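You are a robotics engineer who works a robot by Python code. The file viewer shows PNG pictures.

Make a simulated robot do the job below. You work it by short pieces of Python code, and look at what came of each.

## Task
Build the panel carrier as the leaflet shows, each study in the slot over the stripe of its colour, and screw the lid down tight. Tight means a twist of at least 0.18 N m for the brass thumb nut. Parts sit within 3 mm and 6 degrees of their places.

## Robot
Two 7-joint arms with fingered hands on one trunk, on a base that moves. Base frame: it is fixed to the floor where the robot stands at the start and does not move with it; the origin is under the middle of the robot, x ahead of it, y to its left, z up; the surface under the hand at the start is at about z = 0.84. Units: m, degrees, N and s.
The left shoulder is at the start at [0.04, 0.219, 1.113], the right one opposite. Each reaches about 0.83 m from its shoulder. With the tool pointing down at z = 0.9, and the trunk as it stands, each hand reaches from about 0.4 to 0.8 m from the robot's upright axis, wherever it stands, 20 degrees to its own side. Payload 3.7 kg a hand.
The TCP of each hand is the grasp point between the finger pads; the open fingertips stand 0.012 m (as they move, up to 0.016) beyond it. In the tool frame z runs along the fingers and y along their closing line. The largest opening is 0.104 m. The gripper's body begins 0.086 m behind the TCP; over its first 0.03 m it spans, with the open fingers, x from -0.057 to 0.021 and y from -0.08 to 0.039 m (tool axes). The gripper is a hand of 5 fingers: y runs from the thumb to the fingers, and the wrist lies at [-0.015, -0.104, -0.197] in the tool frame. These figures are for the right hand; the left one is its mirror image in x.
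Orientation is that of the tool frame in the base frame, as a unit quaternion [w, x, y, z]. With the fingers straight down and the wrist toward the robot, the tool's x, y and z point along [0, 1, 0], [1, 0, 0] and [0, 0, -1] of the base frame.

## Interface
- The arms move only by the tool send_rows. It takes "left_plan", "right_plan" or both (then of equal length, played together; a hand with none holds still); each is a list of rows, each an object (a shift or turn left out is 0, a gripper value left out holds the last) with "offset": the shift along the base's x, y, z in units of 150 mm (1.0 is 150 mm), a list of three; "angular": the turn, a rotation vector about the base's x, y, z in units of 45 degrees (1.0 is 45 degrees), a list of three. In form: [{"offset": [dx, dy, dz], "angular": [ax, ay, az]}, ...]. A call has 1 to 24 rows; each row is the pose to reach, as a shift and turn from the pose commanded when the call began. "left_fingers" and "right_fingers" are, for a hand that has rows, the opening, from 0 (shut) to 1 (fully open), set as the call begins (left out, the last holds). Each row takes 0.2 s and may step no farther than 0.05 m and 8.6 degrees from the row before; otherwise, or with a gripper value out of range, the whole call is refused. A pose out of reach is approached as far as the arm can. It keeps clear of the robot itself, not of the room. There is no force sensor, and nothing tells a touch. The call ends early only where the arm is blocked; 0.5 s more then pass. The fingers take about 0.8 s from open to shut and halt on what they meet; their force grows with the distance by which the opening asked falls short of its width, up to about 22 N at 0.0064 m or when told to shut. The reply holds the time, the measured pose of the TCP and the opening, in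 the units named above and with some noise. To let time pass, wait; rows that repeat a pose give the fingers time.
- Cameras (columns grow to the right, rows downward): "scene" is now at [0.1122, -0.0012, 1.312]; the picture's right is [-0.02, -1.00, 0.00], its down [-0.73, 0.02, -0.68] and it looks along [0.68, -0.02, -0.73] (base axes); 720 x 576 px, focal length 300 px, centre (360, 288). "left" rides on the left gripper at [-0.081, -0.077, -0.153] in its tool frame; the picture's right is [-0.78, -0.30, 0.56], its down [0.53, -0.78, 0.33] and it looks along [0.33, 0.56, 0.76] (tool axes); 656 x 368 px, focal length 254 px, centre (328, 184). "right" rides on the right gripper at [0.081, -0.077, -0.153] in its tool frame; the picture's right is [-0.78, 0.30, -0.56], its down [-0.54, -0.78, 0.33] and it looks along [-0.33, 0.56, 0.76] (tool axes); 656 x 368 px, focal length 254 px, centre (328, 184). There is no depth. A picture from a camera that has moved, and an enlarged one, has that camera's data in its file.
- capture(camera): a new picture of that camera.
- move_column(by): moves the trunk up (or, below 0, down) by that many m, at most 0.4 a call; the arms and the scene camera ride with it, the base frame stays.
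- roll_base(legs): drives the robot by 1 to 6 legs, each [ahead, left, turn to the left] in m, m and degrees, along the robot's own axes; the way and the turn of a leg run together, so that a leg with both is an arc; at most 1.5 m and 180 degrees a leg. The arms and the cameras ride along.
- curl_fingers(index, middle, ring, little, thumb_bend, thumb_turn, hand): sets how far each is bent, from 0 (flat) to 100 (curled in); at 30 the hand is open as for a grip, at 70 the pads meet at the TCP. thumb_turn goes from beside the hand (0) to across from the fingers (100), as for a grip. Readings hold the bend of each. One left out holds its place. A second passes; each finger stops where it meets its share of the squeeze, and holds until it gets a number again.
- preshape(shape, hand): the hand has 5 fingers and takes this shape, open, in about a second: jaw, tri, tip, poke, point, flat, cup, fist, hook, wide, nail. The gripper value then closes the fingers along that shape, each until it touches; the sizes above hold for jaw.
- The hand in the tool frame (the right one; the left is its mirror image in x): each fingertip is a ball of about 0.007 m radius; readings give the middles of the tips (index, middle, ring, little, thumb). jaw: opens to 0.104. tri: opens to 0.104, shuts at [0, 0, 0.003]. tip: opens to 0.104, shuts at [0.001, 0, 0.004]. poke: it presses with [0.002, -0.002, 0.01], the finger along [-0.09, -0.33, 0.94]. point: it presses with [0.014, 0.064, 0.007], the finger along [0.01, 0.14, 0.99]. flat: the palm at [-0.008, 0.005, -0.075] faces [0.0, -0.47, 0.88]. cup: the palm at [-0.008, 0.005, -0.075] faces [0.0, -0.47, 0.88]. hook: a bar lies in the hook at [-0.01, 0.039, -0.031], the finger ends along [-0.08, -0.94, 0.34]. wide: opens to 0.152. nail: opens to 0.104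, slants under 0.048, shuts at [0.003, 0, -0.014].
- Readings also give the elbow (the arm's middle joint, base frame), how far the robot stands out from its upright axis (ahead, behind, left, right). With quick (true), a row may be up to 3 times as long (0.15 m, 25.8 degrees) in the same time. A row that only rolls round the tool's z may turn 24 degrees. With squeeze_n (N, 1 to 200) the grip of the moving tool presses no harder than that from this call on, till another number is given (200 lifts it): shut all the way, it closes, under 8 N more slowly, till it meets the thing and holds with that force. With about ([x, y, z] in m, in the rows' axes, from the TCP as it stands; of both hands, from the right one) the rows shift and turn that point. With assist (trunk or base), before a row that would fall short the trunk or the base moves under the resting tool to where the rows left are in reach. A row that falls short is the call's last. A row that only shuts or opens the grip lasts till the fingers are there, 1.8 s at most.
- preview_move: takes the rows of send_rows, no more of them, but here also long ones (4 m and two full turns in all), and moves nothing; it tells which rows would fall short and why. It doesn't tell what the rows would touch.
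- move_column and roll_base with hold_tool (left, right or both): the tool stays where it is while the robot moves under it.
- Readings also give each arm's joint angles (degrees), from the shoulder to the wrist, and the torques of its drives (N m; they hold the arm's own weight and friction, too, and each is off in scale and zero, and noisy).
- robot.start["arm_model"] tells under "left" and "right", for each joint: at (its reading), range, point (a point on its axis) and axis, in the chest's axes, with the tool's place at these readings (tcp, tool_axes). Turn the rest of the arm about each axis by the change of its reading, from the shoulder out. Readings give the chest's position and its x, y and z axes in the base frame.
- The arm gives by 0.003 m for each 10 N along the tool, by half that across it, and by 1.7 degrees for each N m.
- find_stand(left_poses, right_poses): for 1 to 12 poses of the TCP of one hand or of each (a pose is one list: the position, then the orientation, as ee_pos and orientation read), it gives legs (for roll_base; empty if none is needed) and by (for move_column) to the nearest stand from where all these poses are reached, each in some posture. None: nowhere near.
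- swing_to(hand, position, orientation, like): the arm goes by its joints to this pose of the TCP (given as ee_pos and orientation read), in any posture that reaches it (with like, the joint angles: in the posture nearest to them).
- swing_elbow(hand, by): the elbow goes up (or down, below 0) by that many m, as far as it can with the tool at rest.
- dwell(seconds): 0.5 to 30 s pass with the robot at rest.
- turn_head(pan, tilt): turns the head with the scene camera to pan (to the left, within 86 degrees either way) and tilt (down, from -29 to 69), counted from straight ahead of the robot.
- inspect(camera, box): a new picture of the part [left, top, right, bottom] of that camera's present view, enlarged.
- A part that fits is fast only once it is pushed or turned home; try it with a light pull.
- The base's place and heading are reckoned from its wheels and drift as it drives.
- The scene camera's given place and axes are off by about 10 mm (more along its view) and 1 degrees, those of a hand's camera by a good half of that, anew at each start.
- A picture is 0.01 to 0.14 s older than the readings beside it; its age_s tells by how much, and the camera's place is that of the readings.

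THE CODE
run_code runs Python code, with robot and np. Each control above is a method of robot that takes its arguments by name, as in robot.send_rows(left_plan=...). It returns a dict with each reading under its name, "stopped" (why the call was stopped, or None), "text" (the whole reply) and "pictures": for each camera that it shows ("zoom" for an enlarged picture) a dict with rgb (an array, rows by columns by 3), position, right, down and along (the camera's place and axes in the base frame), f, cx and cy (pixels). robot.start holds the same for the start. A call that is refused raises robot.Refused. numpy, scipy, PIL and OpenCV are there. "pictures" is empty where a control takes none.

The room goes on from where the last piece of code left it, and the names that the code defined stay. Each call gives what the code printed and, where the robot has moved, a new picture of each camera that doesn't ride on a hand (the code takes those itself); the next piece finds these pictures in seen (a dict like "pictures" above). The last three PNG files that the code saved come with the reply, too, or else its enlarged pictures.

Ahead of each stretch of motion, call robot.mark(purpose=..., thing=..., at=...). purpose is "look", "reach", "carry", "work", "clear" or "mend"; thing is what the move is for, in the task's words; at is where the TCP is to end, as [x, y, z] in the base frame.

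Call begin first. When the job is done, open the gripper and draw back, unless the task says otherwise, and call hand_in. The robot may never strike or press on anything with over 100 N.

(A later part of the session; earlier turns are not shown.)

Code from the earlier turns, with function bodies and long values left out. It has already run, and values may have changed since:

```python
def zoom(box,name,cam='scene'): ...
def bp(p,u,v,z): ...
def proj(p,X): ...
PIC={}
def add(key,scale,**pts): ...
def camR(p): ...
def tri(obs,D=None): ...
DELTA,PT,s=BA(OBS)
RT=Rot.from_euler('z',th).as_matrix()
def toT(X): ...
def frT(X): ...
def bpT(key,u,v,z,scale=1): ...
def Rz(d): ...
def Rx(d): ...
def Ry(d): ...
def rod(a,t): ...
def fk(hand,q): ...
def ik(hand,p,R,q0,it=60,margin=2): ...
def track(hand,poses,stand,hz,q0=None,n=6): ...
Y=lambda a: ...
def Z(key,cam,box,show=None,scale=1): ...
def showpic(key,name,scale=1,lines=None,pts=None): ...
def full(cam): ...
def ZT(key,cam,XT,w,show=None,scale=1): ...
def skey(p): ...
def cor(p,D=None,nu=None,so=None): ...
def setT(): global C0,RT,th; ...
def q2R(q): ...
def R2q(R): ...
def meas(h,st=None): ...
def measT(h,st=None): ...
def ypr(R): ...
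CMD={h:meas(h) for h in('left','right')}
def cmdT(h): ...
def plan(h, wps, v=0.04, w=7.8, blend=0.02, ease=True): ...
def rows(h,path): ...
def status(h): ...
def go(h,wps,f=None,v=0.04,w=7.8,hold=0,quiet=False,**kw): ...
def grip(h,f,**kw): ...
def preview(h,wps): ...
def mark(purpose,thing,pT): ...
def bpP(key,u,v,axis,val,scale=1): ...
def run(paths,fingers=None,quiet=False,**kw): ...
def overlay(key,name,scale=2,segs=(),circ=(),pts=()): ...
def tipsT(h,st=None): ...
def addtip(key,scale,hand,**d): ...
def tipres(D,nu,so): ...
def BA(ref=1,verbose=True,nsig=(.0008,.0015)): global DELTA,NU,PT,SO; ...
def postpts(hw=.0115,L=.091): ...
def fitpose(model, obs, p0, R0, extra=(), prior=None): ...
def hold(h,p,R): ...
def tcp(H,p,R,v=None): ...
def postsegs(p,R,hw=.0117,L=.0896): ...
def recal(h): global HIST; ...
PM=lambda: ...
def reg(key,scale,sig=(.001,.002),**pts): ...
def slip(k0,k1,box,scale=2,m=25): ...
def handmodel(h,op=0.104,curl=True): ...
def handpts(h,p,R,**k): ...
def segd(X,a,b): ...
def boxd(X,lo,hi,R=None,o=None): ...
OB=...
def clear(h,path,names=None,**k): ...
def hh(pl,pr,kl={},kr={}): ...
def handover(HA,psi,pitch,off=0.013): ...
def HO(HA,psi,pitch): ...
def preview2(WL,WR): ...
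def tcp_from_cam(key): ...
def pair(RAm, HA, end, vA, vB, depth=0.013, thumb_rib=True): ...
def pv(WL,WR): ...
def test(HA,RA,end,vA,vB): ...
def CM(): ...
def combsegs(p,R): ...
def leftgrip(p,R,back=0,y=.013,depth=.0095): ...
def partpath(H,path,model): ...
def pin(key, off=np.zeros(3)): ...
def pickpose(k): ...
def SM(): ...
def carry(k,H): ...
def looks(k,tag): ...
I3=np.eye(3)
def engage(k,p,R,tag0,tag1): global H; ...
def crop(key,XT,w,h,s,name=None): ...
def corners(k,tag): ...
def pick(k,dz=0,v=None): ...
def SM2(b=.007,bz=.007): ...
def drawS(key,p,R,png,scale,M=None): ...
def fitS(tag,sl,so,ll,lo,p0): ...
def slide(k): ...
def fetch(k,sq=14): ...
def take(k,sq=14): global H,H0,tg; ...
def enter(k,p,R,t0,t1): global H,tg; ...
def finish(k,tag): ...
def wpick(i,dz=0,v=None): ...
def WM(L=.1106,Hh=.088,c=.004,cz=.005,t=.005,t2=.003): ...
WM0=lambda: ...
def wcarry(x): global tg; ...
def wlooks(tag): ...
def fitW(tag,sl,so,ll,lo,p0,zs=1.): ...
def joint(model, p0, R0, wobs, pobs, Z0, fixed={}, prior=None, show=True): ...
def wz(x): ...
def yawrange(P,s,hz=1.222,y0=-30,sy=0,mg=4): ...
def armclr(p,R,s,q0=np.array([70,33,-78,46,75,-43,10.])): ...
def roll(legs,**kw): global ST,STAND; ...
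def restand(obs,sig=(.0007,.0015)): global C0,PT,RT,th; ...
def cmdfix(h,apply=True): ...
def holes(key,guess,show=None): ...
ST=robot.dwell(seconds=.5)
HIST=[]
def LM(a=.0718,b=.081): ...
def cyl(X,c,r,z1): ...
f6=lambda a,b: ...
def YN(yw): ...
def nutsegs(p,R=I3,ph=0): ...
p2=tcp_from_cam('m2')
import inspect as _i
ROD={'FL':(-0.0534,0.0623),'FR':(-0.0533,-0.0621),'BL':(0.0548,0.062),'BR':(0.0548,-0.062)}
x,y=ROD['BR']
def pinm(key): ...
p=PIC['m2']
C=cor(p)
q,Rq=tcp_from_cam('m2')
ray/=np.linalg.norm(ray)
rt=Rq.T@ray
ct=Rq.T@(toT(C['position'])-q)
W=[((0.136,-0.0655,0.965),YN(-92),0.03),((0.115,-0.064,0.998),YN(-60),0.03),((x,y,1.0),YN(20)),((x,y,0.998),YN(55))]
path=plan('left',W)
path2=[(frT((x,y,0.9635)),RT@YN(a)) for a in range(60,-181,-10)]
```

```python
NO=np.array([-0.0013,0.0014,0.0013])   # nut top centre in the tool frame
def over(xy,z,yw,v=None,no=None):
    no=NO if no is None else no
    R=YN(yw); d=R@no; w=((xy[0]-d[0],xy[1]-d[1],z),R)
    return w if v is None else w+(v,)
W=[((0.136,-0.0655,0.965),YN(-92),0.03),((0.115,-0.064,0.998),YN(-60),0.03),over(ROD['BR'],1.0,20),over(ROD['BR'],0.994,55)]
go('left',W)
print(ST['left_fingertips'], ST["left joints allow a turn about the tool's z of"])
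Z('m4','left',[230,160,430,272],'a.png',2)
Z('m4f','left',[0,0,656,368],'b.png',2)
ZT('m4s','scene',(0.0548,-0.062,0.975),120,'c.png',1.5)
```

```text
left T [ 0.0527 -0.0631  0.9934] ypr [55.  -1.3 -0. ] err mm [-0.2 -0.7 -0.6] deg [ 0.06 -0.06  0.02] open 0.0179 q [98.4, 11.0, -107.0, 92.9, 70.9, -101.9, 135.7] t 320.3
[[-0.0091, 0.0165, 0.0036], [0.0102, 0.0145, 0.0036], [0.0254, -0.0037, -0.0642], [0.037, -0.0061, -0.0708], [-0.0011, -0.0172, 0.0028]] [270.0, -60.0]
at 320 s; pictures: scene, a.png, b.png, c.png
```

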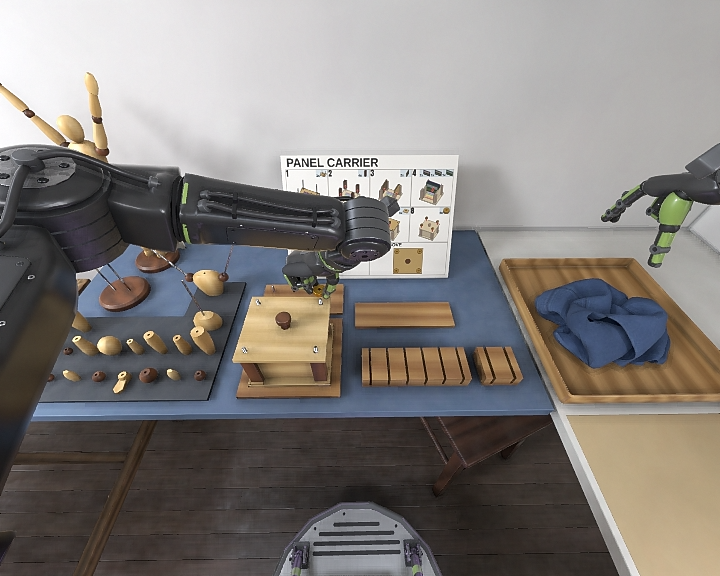

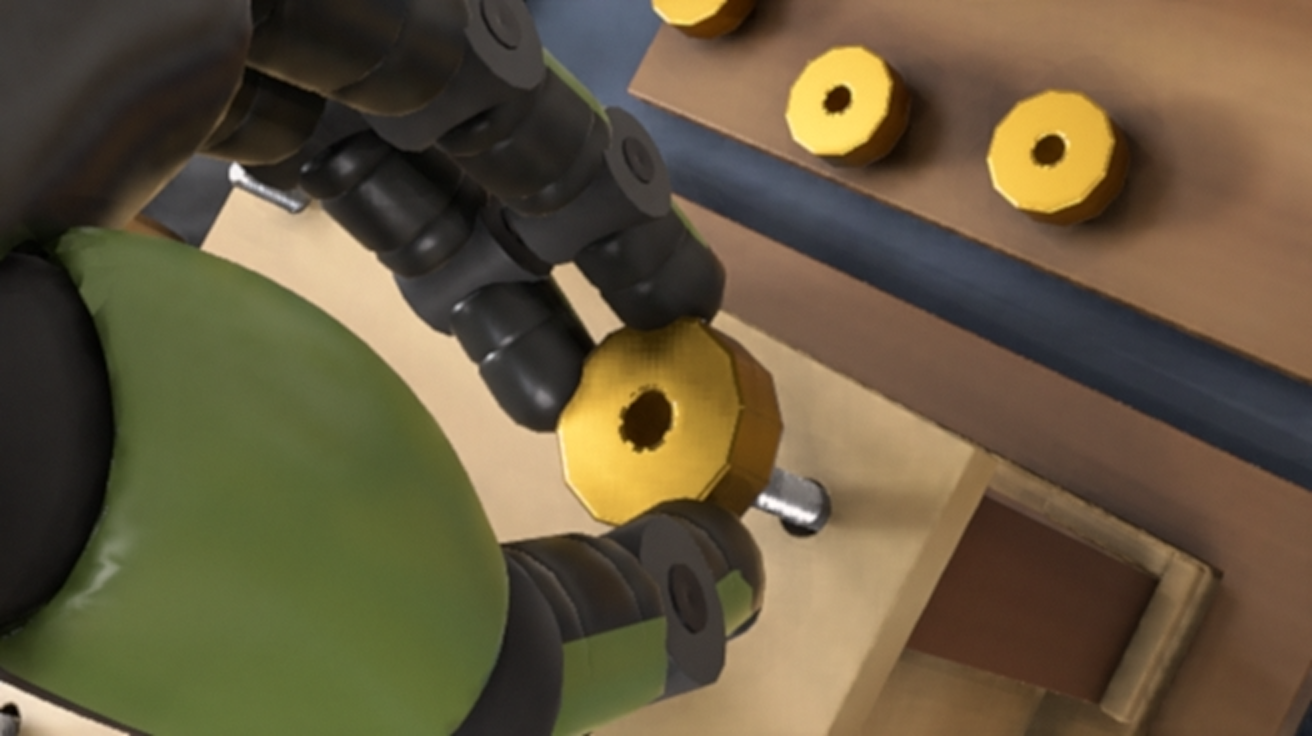

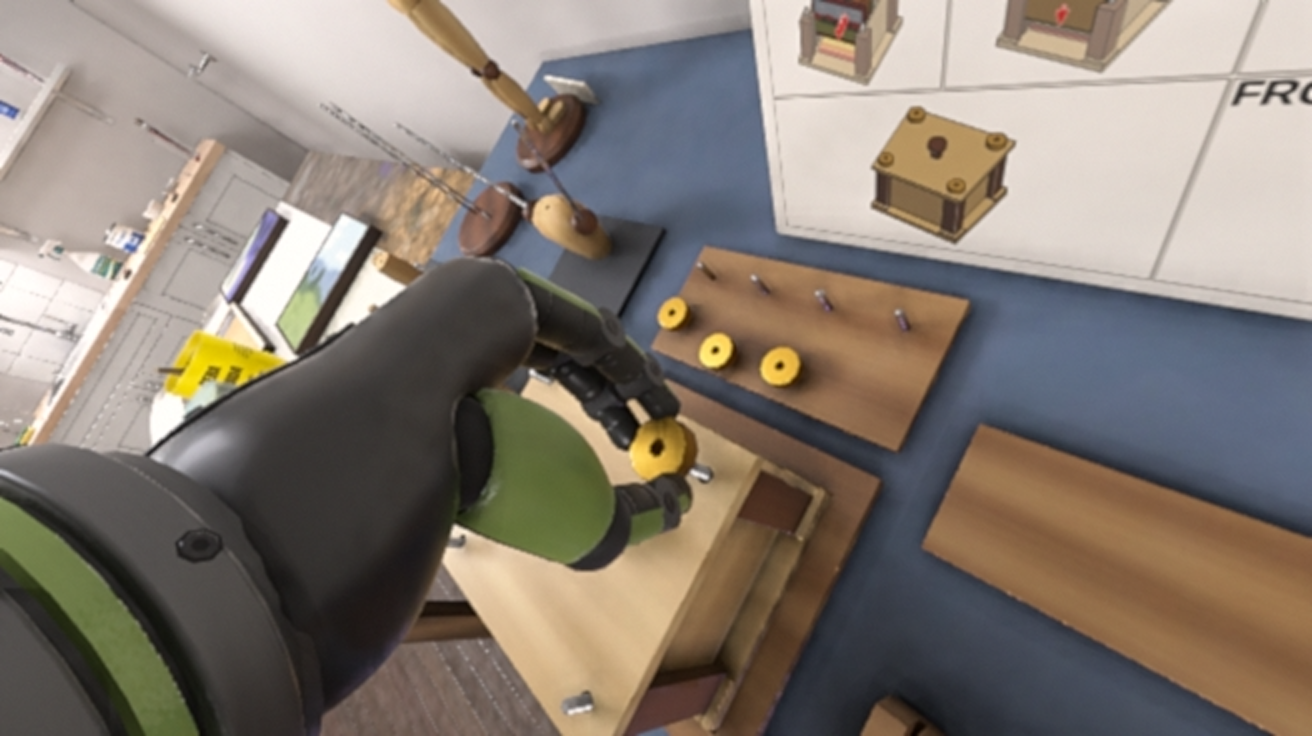

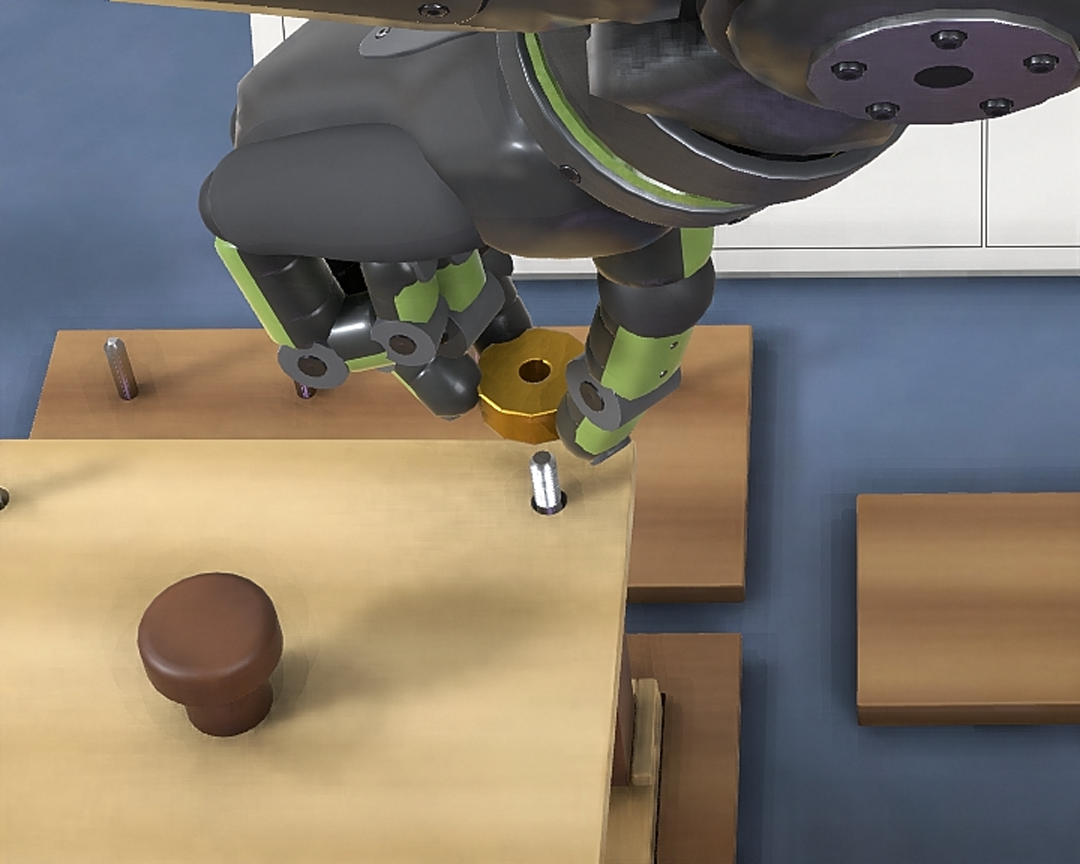

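```python
def z2f(key,keyf,u,v,s=2):
    X=bp(PIC[key],u/s,v/s,0.9); return tuple(proj(PIC[keyf],X)*s)
def rodsegs(xy,z0=0.9524,z1=0.9668,r=0.003):
    a=np.radians(np.arange(13)*30); V=np.c_[np.cos(a),np.sin(a)]
    S=[]
    for z,rr in((z0,r),(z1-.001,r),(z1,.002)):
        S+=[(np.r_[np.array(xy)+rr*V[i],z],np.r_[np.array(xy)+rr*V[i+1],z]) for i in range(12)]
    return S
reg('m4f',2,n2=z2f('m4','m4f',837,99),n3=z2f('m4','m4f',1049,150),tBL=z2f('m4','m4f',236,173),tFR=(567,707),n1=(673,313))
reg('m4s',1.5,tBR=(542,457))
print(tcp_from_cam('m4'))
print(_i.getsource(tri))
```

```text
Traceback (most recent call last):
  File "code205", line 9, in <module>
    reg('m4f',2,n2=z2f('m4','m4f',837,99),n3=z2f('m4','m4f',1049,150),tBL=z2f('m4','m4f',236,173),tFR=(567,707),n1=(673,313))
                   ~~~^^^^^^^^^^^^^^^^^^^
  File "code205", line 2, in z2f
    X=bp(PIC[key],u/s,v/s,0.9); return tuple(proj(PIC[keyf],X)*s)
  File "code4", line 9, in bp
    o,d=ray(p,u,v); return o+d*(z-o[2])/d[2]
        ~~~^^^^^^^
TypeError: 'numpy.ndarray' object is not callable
at 320 s; pictures: none, as the robot has not moved
```

```python
def ray(p,u,v):
    d=np.array(p['along'])+np.array(p['right'])*(u-p['cx'])/p['f']+np.array(p['down'])*(v-p['cy'])/p['f']
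    return np.array(p['position']),d/np.linalg.norm(d)
reg('m4f',2,n2=z2f('m4','m4f',837,99),n3=z2f('m4','m4f',1049,150),tBL=z2f('m4','m4f',236,173),tFR=(567,707),n1=(673,313))
reg('m4s',1.5,tBR=(542,457))
print(skey(PIC['m4']),skey(PIC['m4f']))
print(tcp_from_cam('m4'))
def tri2(obs):
    A=np.zeros((3,3));b=np.zeros(3);L=[]
    for k,u,v,s in obs:
        o,d=ray(cor(PIC[k]),u/s,v/s); M=np.eye(3)-np.outer(d,d); A+=M; b+=M@o; L.append((o,M))
    X=np.linalg.solve(A,b); return toT(X),[round(float(np.linalg.norm(M@(X-o)))*1000,2) for o,M in L]
Xn,res=tri2([('m4',646,419,2),('m4s',535,370,1.5)]); print(Xn,res)
overlay('m4','a.png',2,segs=rodsegs(ROD['BR'])+rodsegs(ROD['BL'])+nutsegs(Xn,I3,10))
overlay('m4s','b.png',1.5,segs=rodsegs(ROD['BR'])+nutsegs(Xn,I3,10))
```

```text
reg m4f [-0.3 -1.8 -0.2  1.7  0.2  0.3] res [ 0.3 -0.1  0.1 -0.3  0.5  0.3 -0.6 -0.  -0.4 -0.4]
reg m4s [ 0.1 -0.1  0.   0.1  0.3  0. ] res [ 0. -0.]
('left', np.float64(0.6198), np.float64(0.0863), np.float64(1.1451), np.float64(-0.1233), np.float64(0.6502), np.float64(-0.7497)) ('left', np.float64(0.6198), np.float64(0.0863), np.float64(1.1451), np.float64(-0.1233), np.float64(0.6502), np.float64(-0.7497))
(array([ 0.0557, -0.0625,  0.9946]), array([[-0.8197,  0.5726,  0.0144],
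       [ 0.5727,  0.8196,  0.0171],
       [-0.002 ,  0.0222, -0.9998]]))
[ 0.0573 -0.0628  0.9929] [0.33, 0.33]
at 320 s; pictures: a.png, b.png
```

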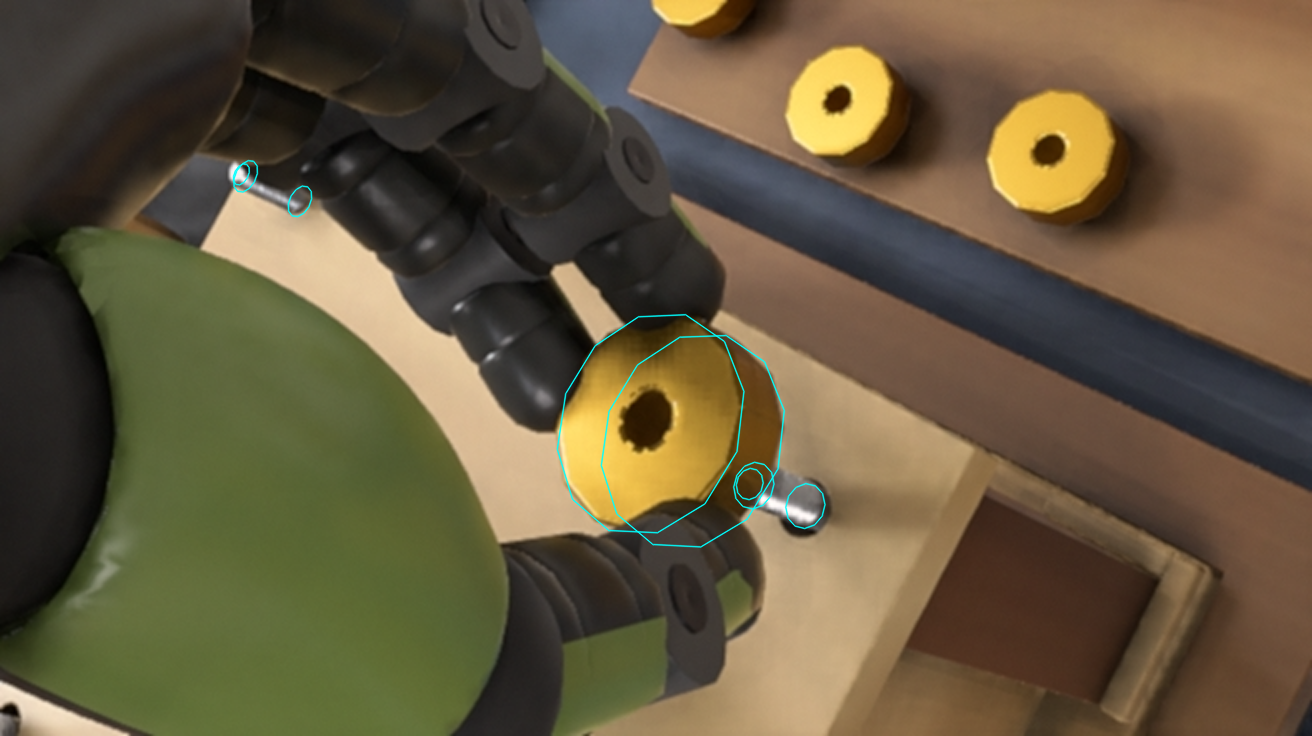

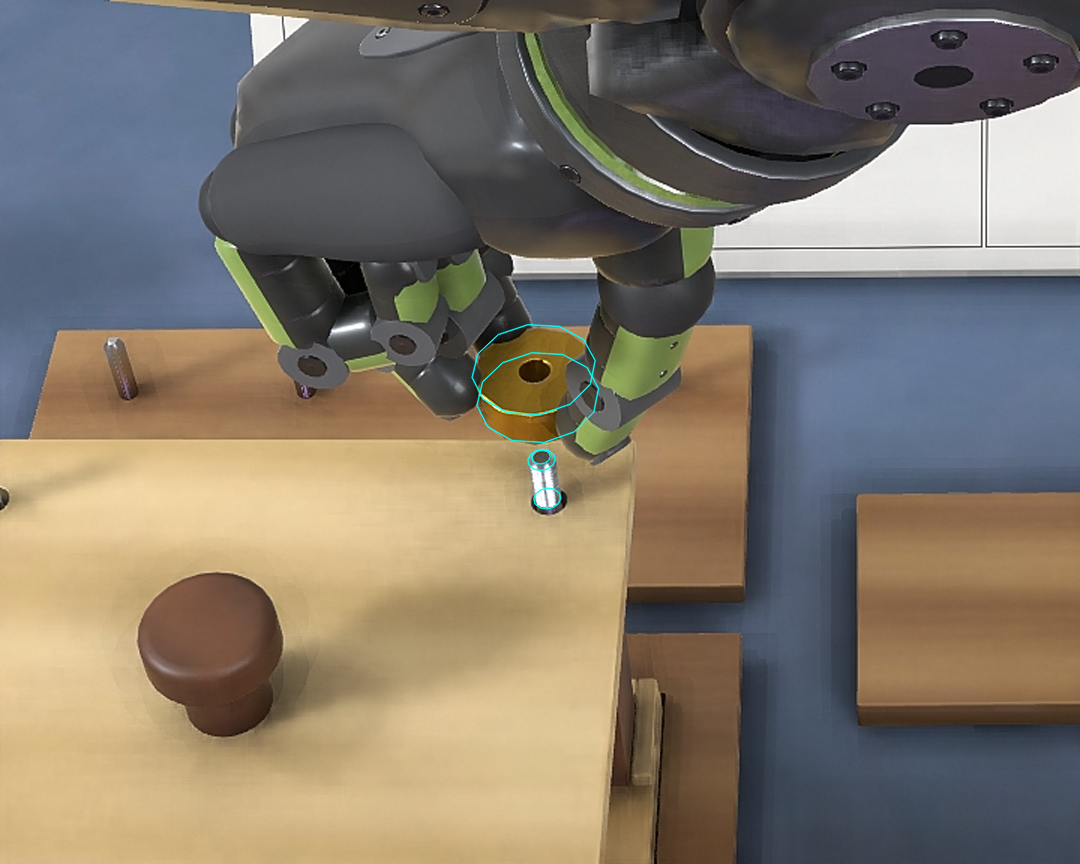

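```python
NO=np.array([-0.0015,0.0014,0.0013])
RK=np.array([0.0524,-0.0616])
print(over(RK,0.978,55)[0])
go('left',[over(RK,0.986,55,0.008),over(RK,0.978,55,0.006)])
Z('m5','left',[230,160,430,272],'a.png',2)
ZT('m5s','scene',(0.0548,-0.062,0.975),120,'c.png',1.5)
print(ST['left_joint torques'])
```

```text
(np.float64(0.05035282533324751), np.float64(-0.06190849822634388), 0.978)
left T [ 0.0499 -0.0628  0.978 ] ypr [54.9 -1.3 -0.1] err mm [-0.4 -0.9  0. ] deg [ 0.01 -0.16 -0.11] open 0.0178 q [96.7, 10.8, -107.8, 93.1, 69.4, -101.1, 136.8] t 321.4
[13.06, 0.8, 4.89, -0.36, -0.59, -0.61, 0.09]
at 321 s; pictures: scene, a.png, c.png
```

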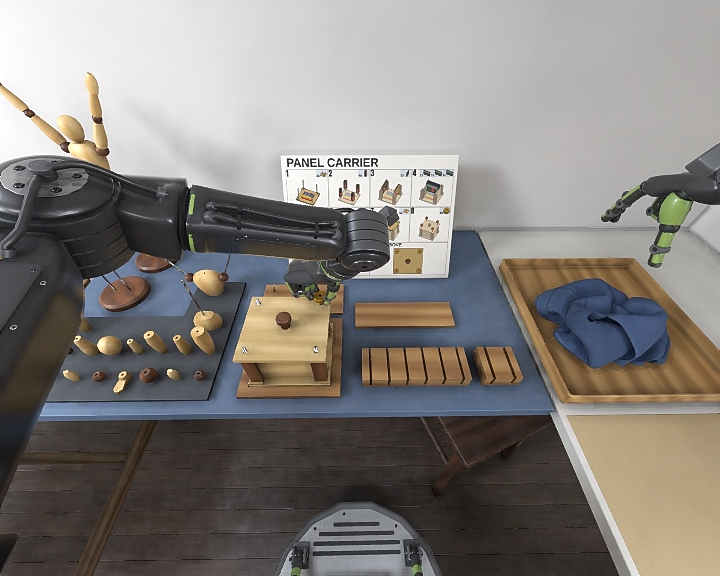

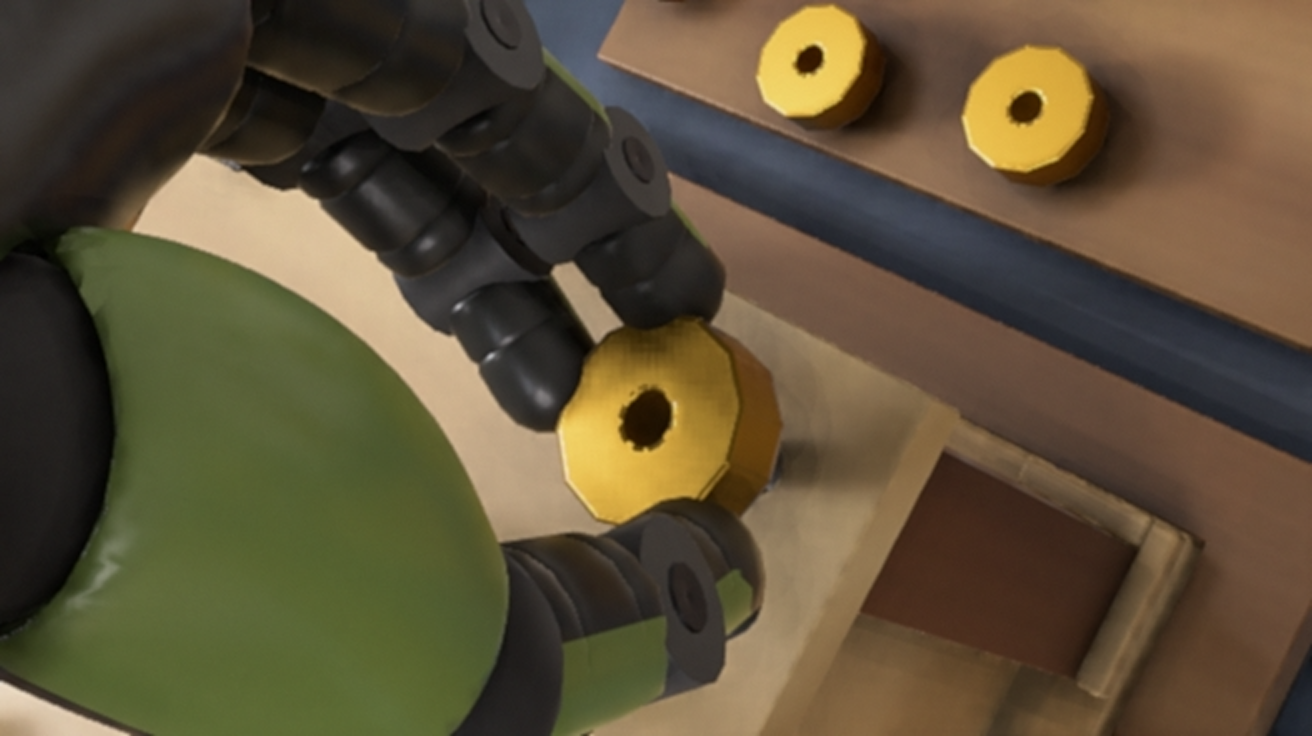

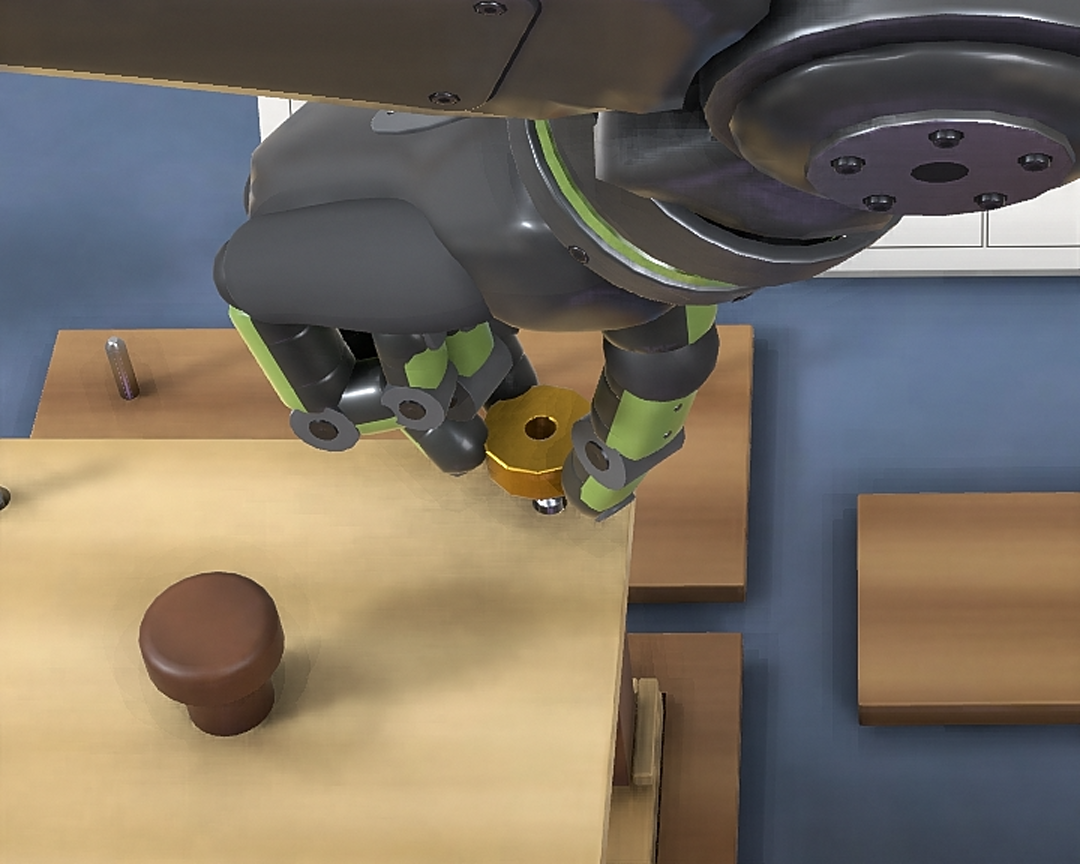

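```python
PT['n2h']=PT['n2'].copy(); PT['n3h']=PT['n3'].copy()
for nm,uv in(('n2h',(837,99)),('n3h',(1049,150))): PT[nm]=bp(cor(PIC['m4']),uv[0]/2,uv[1]/2,0.8601)
PT['lidcBR']=bp(cor(PIC['m4']),978/2,447/2,0.9524)
PT['knobS']=bp(cor(PIC['m4s']),211/1.5,622/1.5,0.98)
PT['holeS']=bp(cor(PIC['m4s']),549/1.5,515/1.5,0.9524)
reg('m5',2,n2h=(810,59),n3h=(1026,106),lidcBR=(941,403))
reg('m5s',1.5,knobS=(212.5,621),holeS=(550,514))
print(tcp_from_cam('m5')[0])
Xn,res=tri2([('m5',646,419,2),('m5s',540.5,427,1.5)]); print(Xn,res)
```

```text
reg m5 [ 1.4 -3.2  0.6 -1.2  3.5  0.8] res [-0.1  0.   0.6  1.  -0.2 -0.6]
reg m5s [ 0.1  0.  -0.1 -0.1  0.3  0.1] res [-0.1 -0.   0.1  0. ]
[ 0.0531 -0.0617  0.9792]
[ 0.0545 -0.0622  0.9775] [0.62, 0.62]
at 321 s; pictures: none, as the robot has not moved
```

```python
RK=np.array([0.0526,-0.0614])
go('left',[over(RK,0.9735,55,0.002)])
Z('m6','left',[230,160,430,272],'a.png',2)
ZT('m6s','scene',(0.0548,-0.062,0.975),120,'c.png',1.5)
print(ST['left_joint torques'])
```

```text
left T [ 0.05   -0.0631  0.9727] ypr [54.9 -1.3 -0.1] err mm [-0.5 -1.4 -0.8] deg [ 0.01 -0.16 -0.11] open 0.0179 q [96.2, 10.7, -108.1, 92.8, 68.9, -100.7, 136.9] t 322.6
[13.08, 1.07, 4.96, -0.8, -0.65, -0.84, 0.08]
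at 323 s; pictures: scene, a.png, c.png
```

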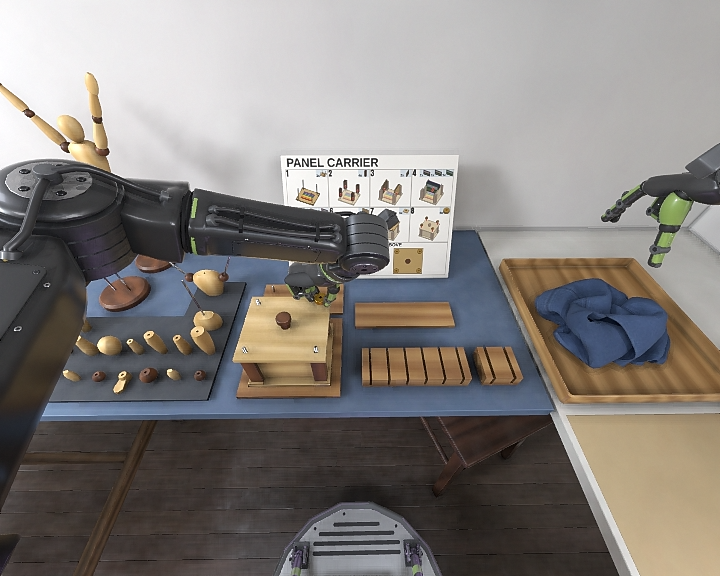

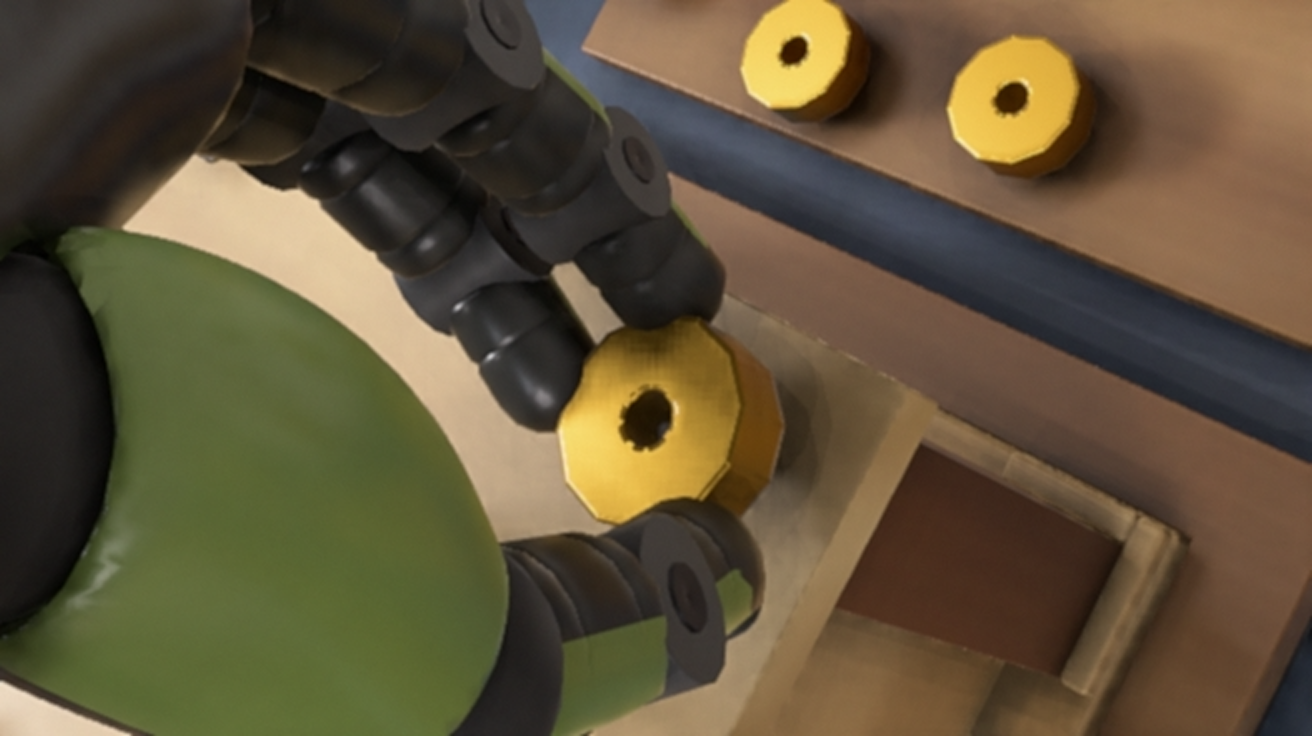

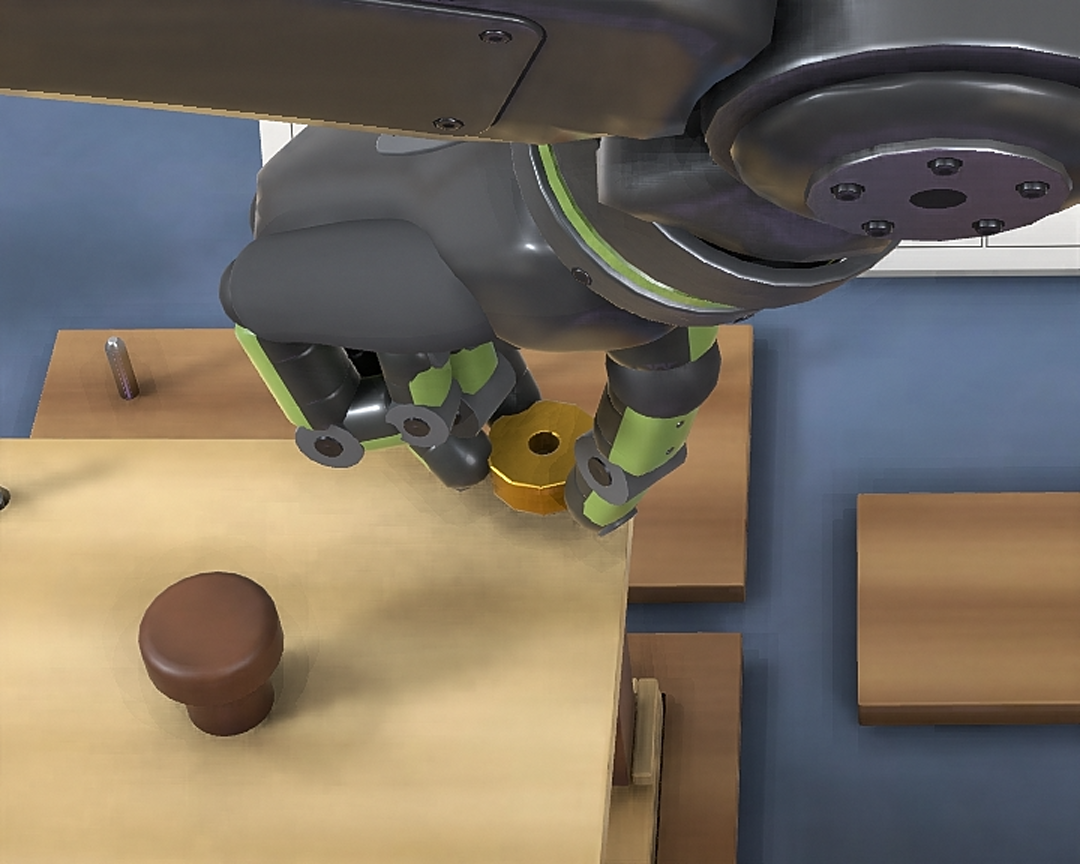

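```python
go('left',[over(RK,0.9680,55,0.002)])
Z('m7','left',[230,160,430,272],'a.png',2)
ZT('m7s','scene',(0.0548,-0.062,0.975),120,'c.png',1.5)
print(ST['left_joint torques'])
```

```text
left T [ 0.0506 -0.061   0.9677] ypr [54.9 -1.3 -0.1] err mm [ 0.1  0.7 -0.3] deg [ 0.01 -0.16 -0.11] open 0.0183 q [95.7, 10.8, -108.4, 92.7, 68.4, -100.4, 137.0] t 323.8
[12.34, 1.28, 4.32, -0.96, -0.26, -0.78, 0.06]
at 324 s; pictures: scene, a.png, c.png
```

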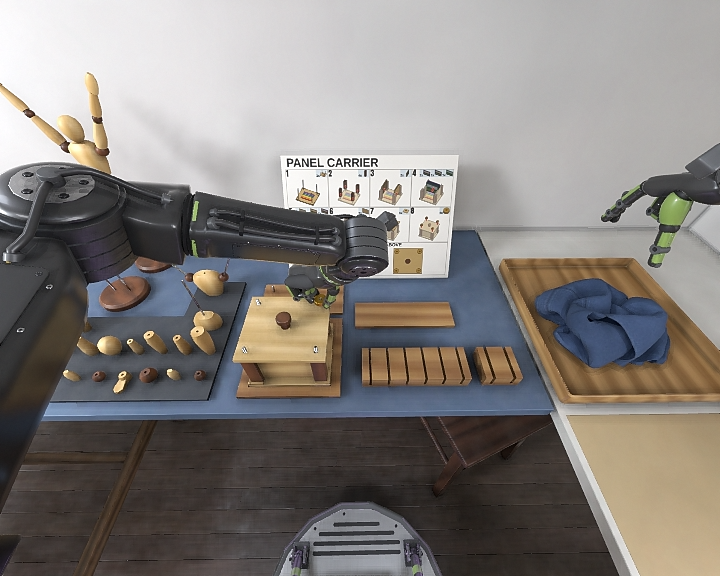

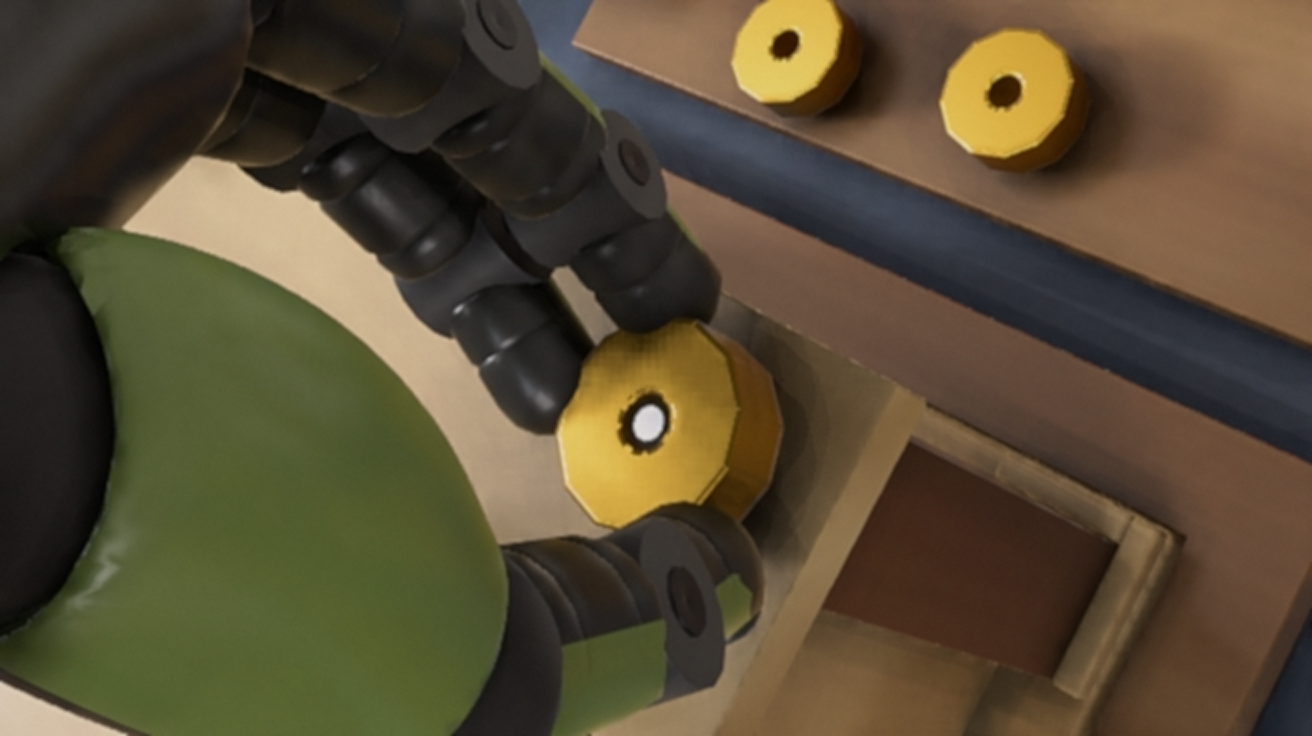

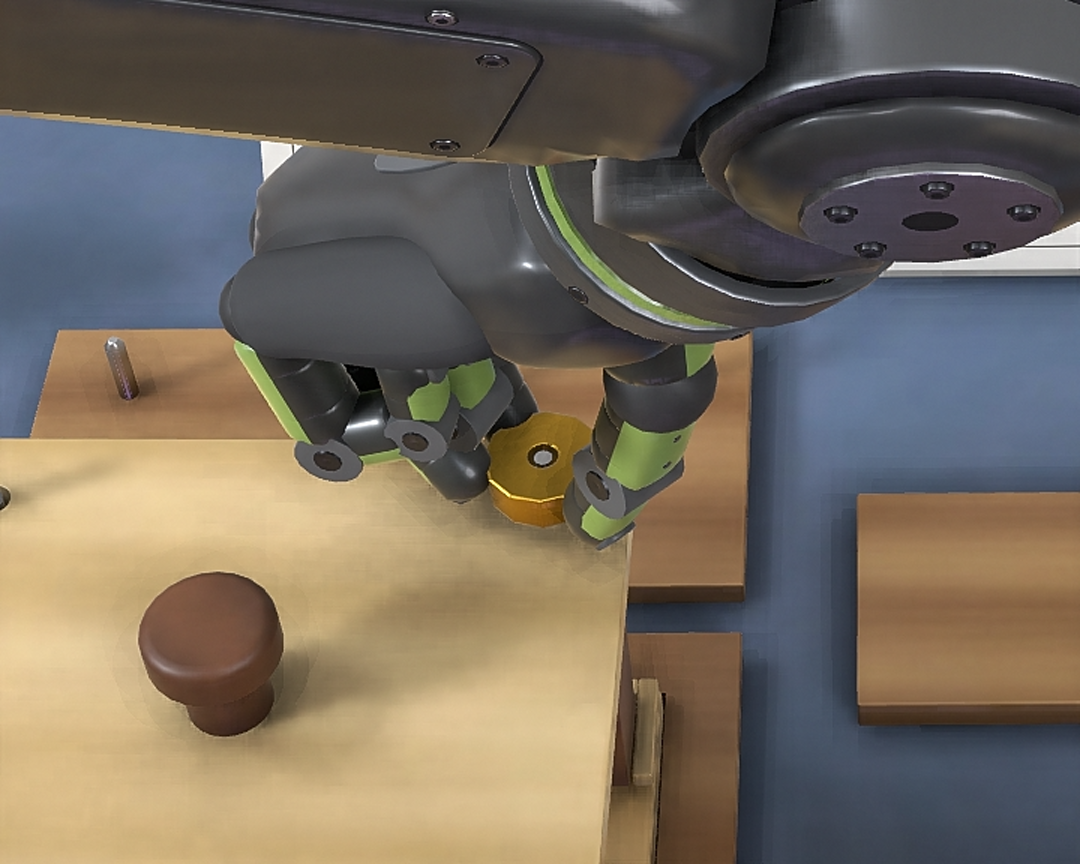

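```python
go('left',[over(RK,0.9657,55,0.002)])
Z('m8','left',[230,160,430,272],'a.png',2)
ZT('m8s','scene',(0.0548,-0.062,0.975),120,'c.png',1.5)
print(ST['left_joint torques'])
```

```text
left T [ 0.0507 -0.0619  0.9671] ypr [54.9 -1.4 -0.2] err mm [ 0.1 -0.2  1.4] deg [ 0.07 -0.31 -0.11] open 0.0191 q [95.5, 10.7, -108.4, 92.7, 68.3, -100.4, 137.1] t 324.7
[10.82, 0.95, 3.57, -0.3, -0.13, -0.19, 0.02]
at 325 s; pictures: scene, a.png, c.png
```

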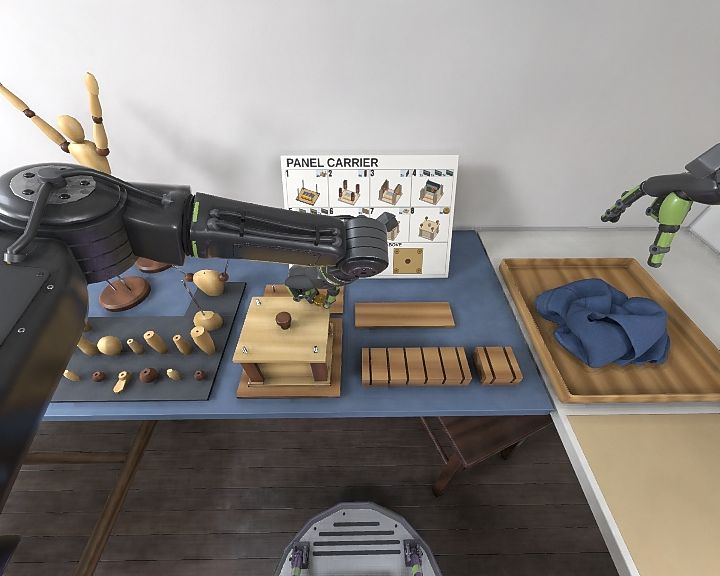

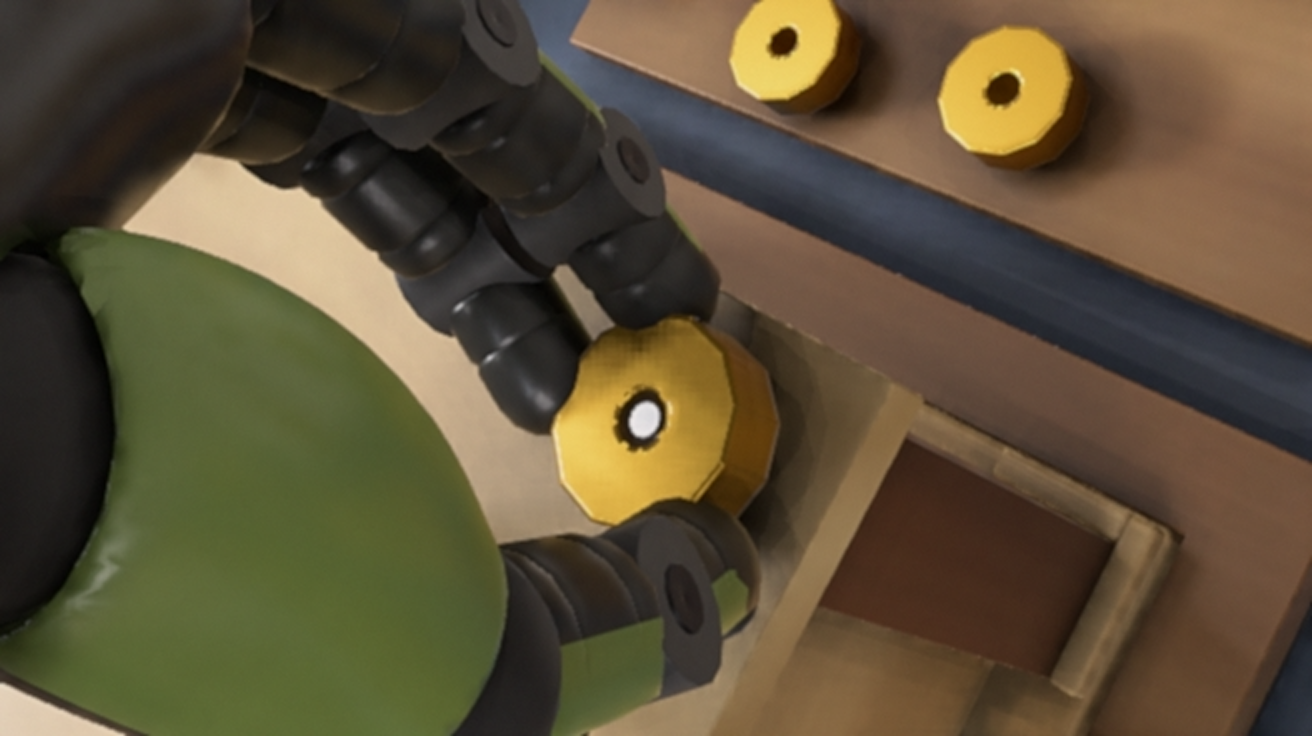

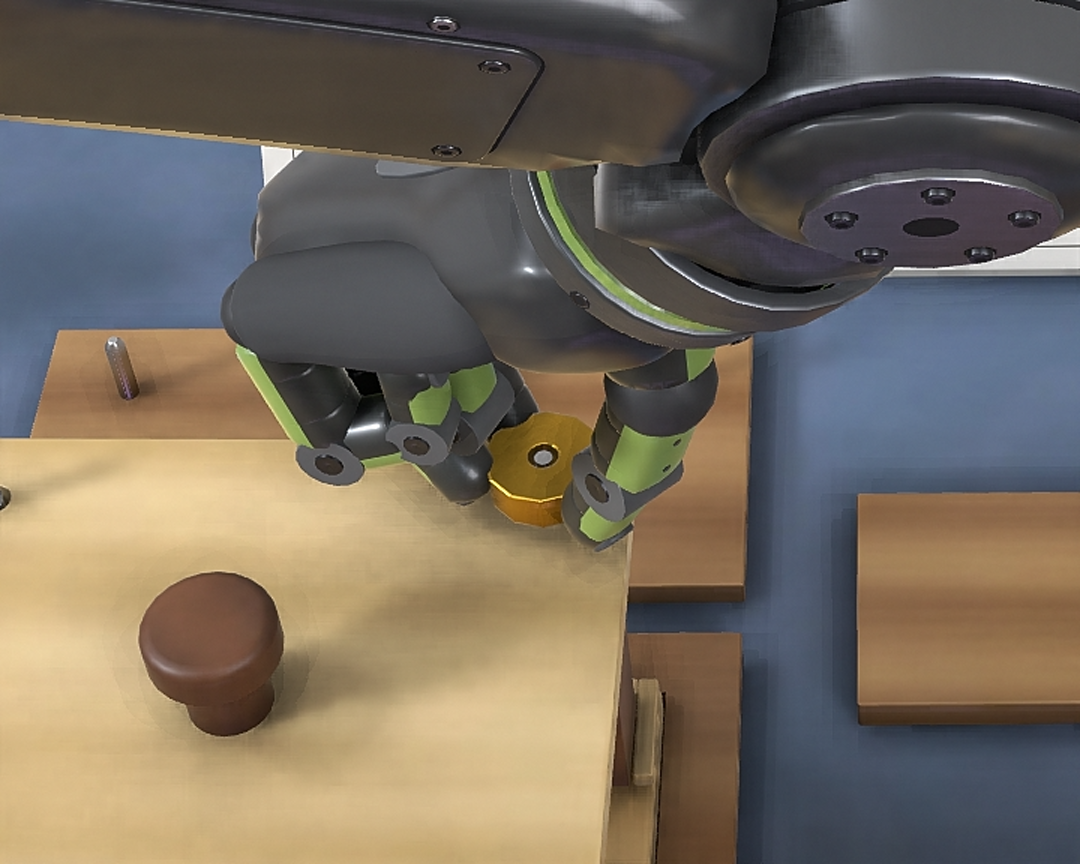

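```python
mark('work','brass thumb nut',(0.0526,-0.0614,0.963))
def arc(xy,y0,y1,z0,z1,step=8.2,no=None,ease=(True,True)):
    n=int(np.ceil(abs(y1-y0)/step+0.5*sum(ease))); wt=np.ones(n)
    if ease[0]: wt[0]=.5
    if ease[1]: wt[-1]=.5
    s=np.cumsum(wt)/wt.sum()
    out=[]
    for t in s:
        pT,RTt=over(xy,z0+(z1-z0)*t,y0+(y1-y0)*t,no=no); out.append((frT(pT),RT@RTt))
    return out
run({'left':arc(RK,55,-60,0.9657,0.9650)})
Z('m9','left',[230,160,430,272],'a.png',2)
ZT('m9s','scene',(0.0548,-0.062,0.975),120,'c.png',1.5)
print(ST['left_joint torques'],ST["left joints allow a turn about the tool's z of"])
```

```text
left T [ 0.0533 -0.0615  0.968 ] ypr [-59.7  -1.3  -0.3] err mm [ 0.1 -2.1  3. ] deg [-0.18  0.22  0.27] open 0.0204 q [102.1, 36.4, -118.4, 99.3, 97.9, -29.4, -1.3] t 328.3
[10.69, 0.11, 4.68, -0.38, 0.23, 0.02, 0.05] [160.0, 0.0]
at 328 s; pictures: scene, a.png, c.png
```

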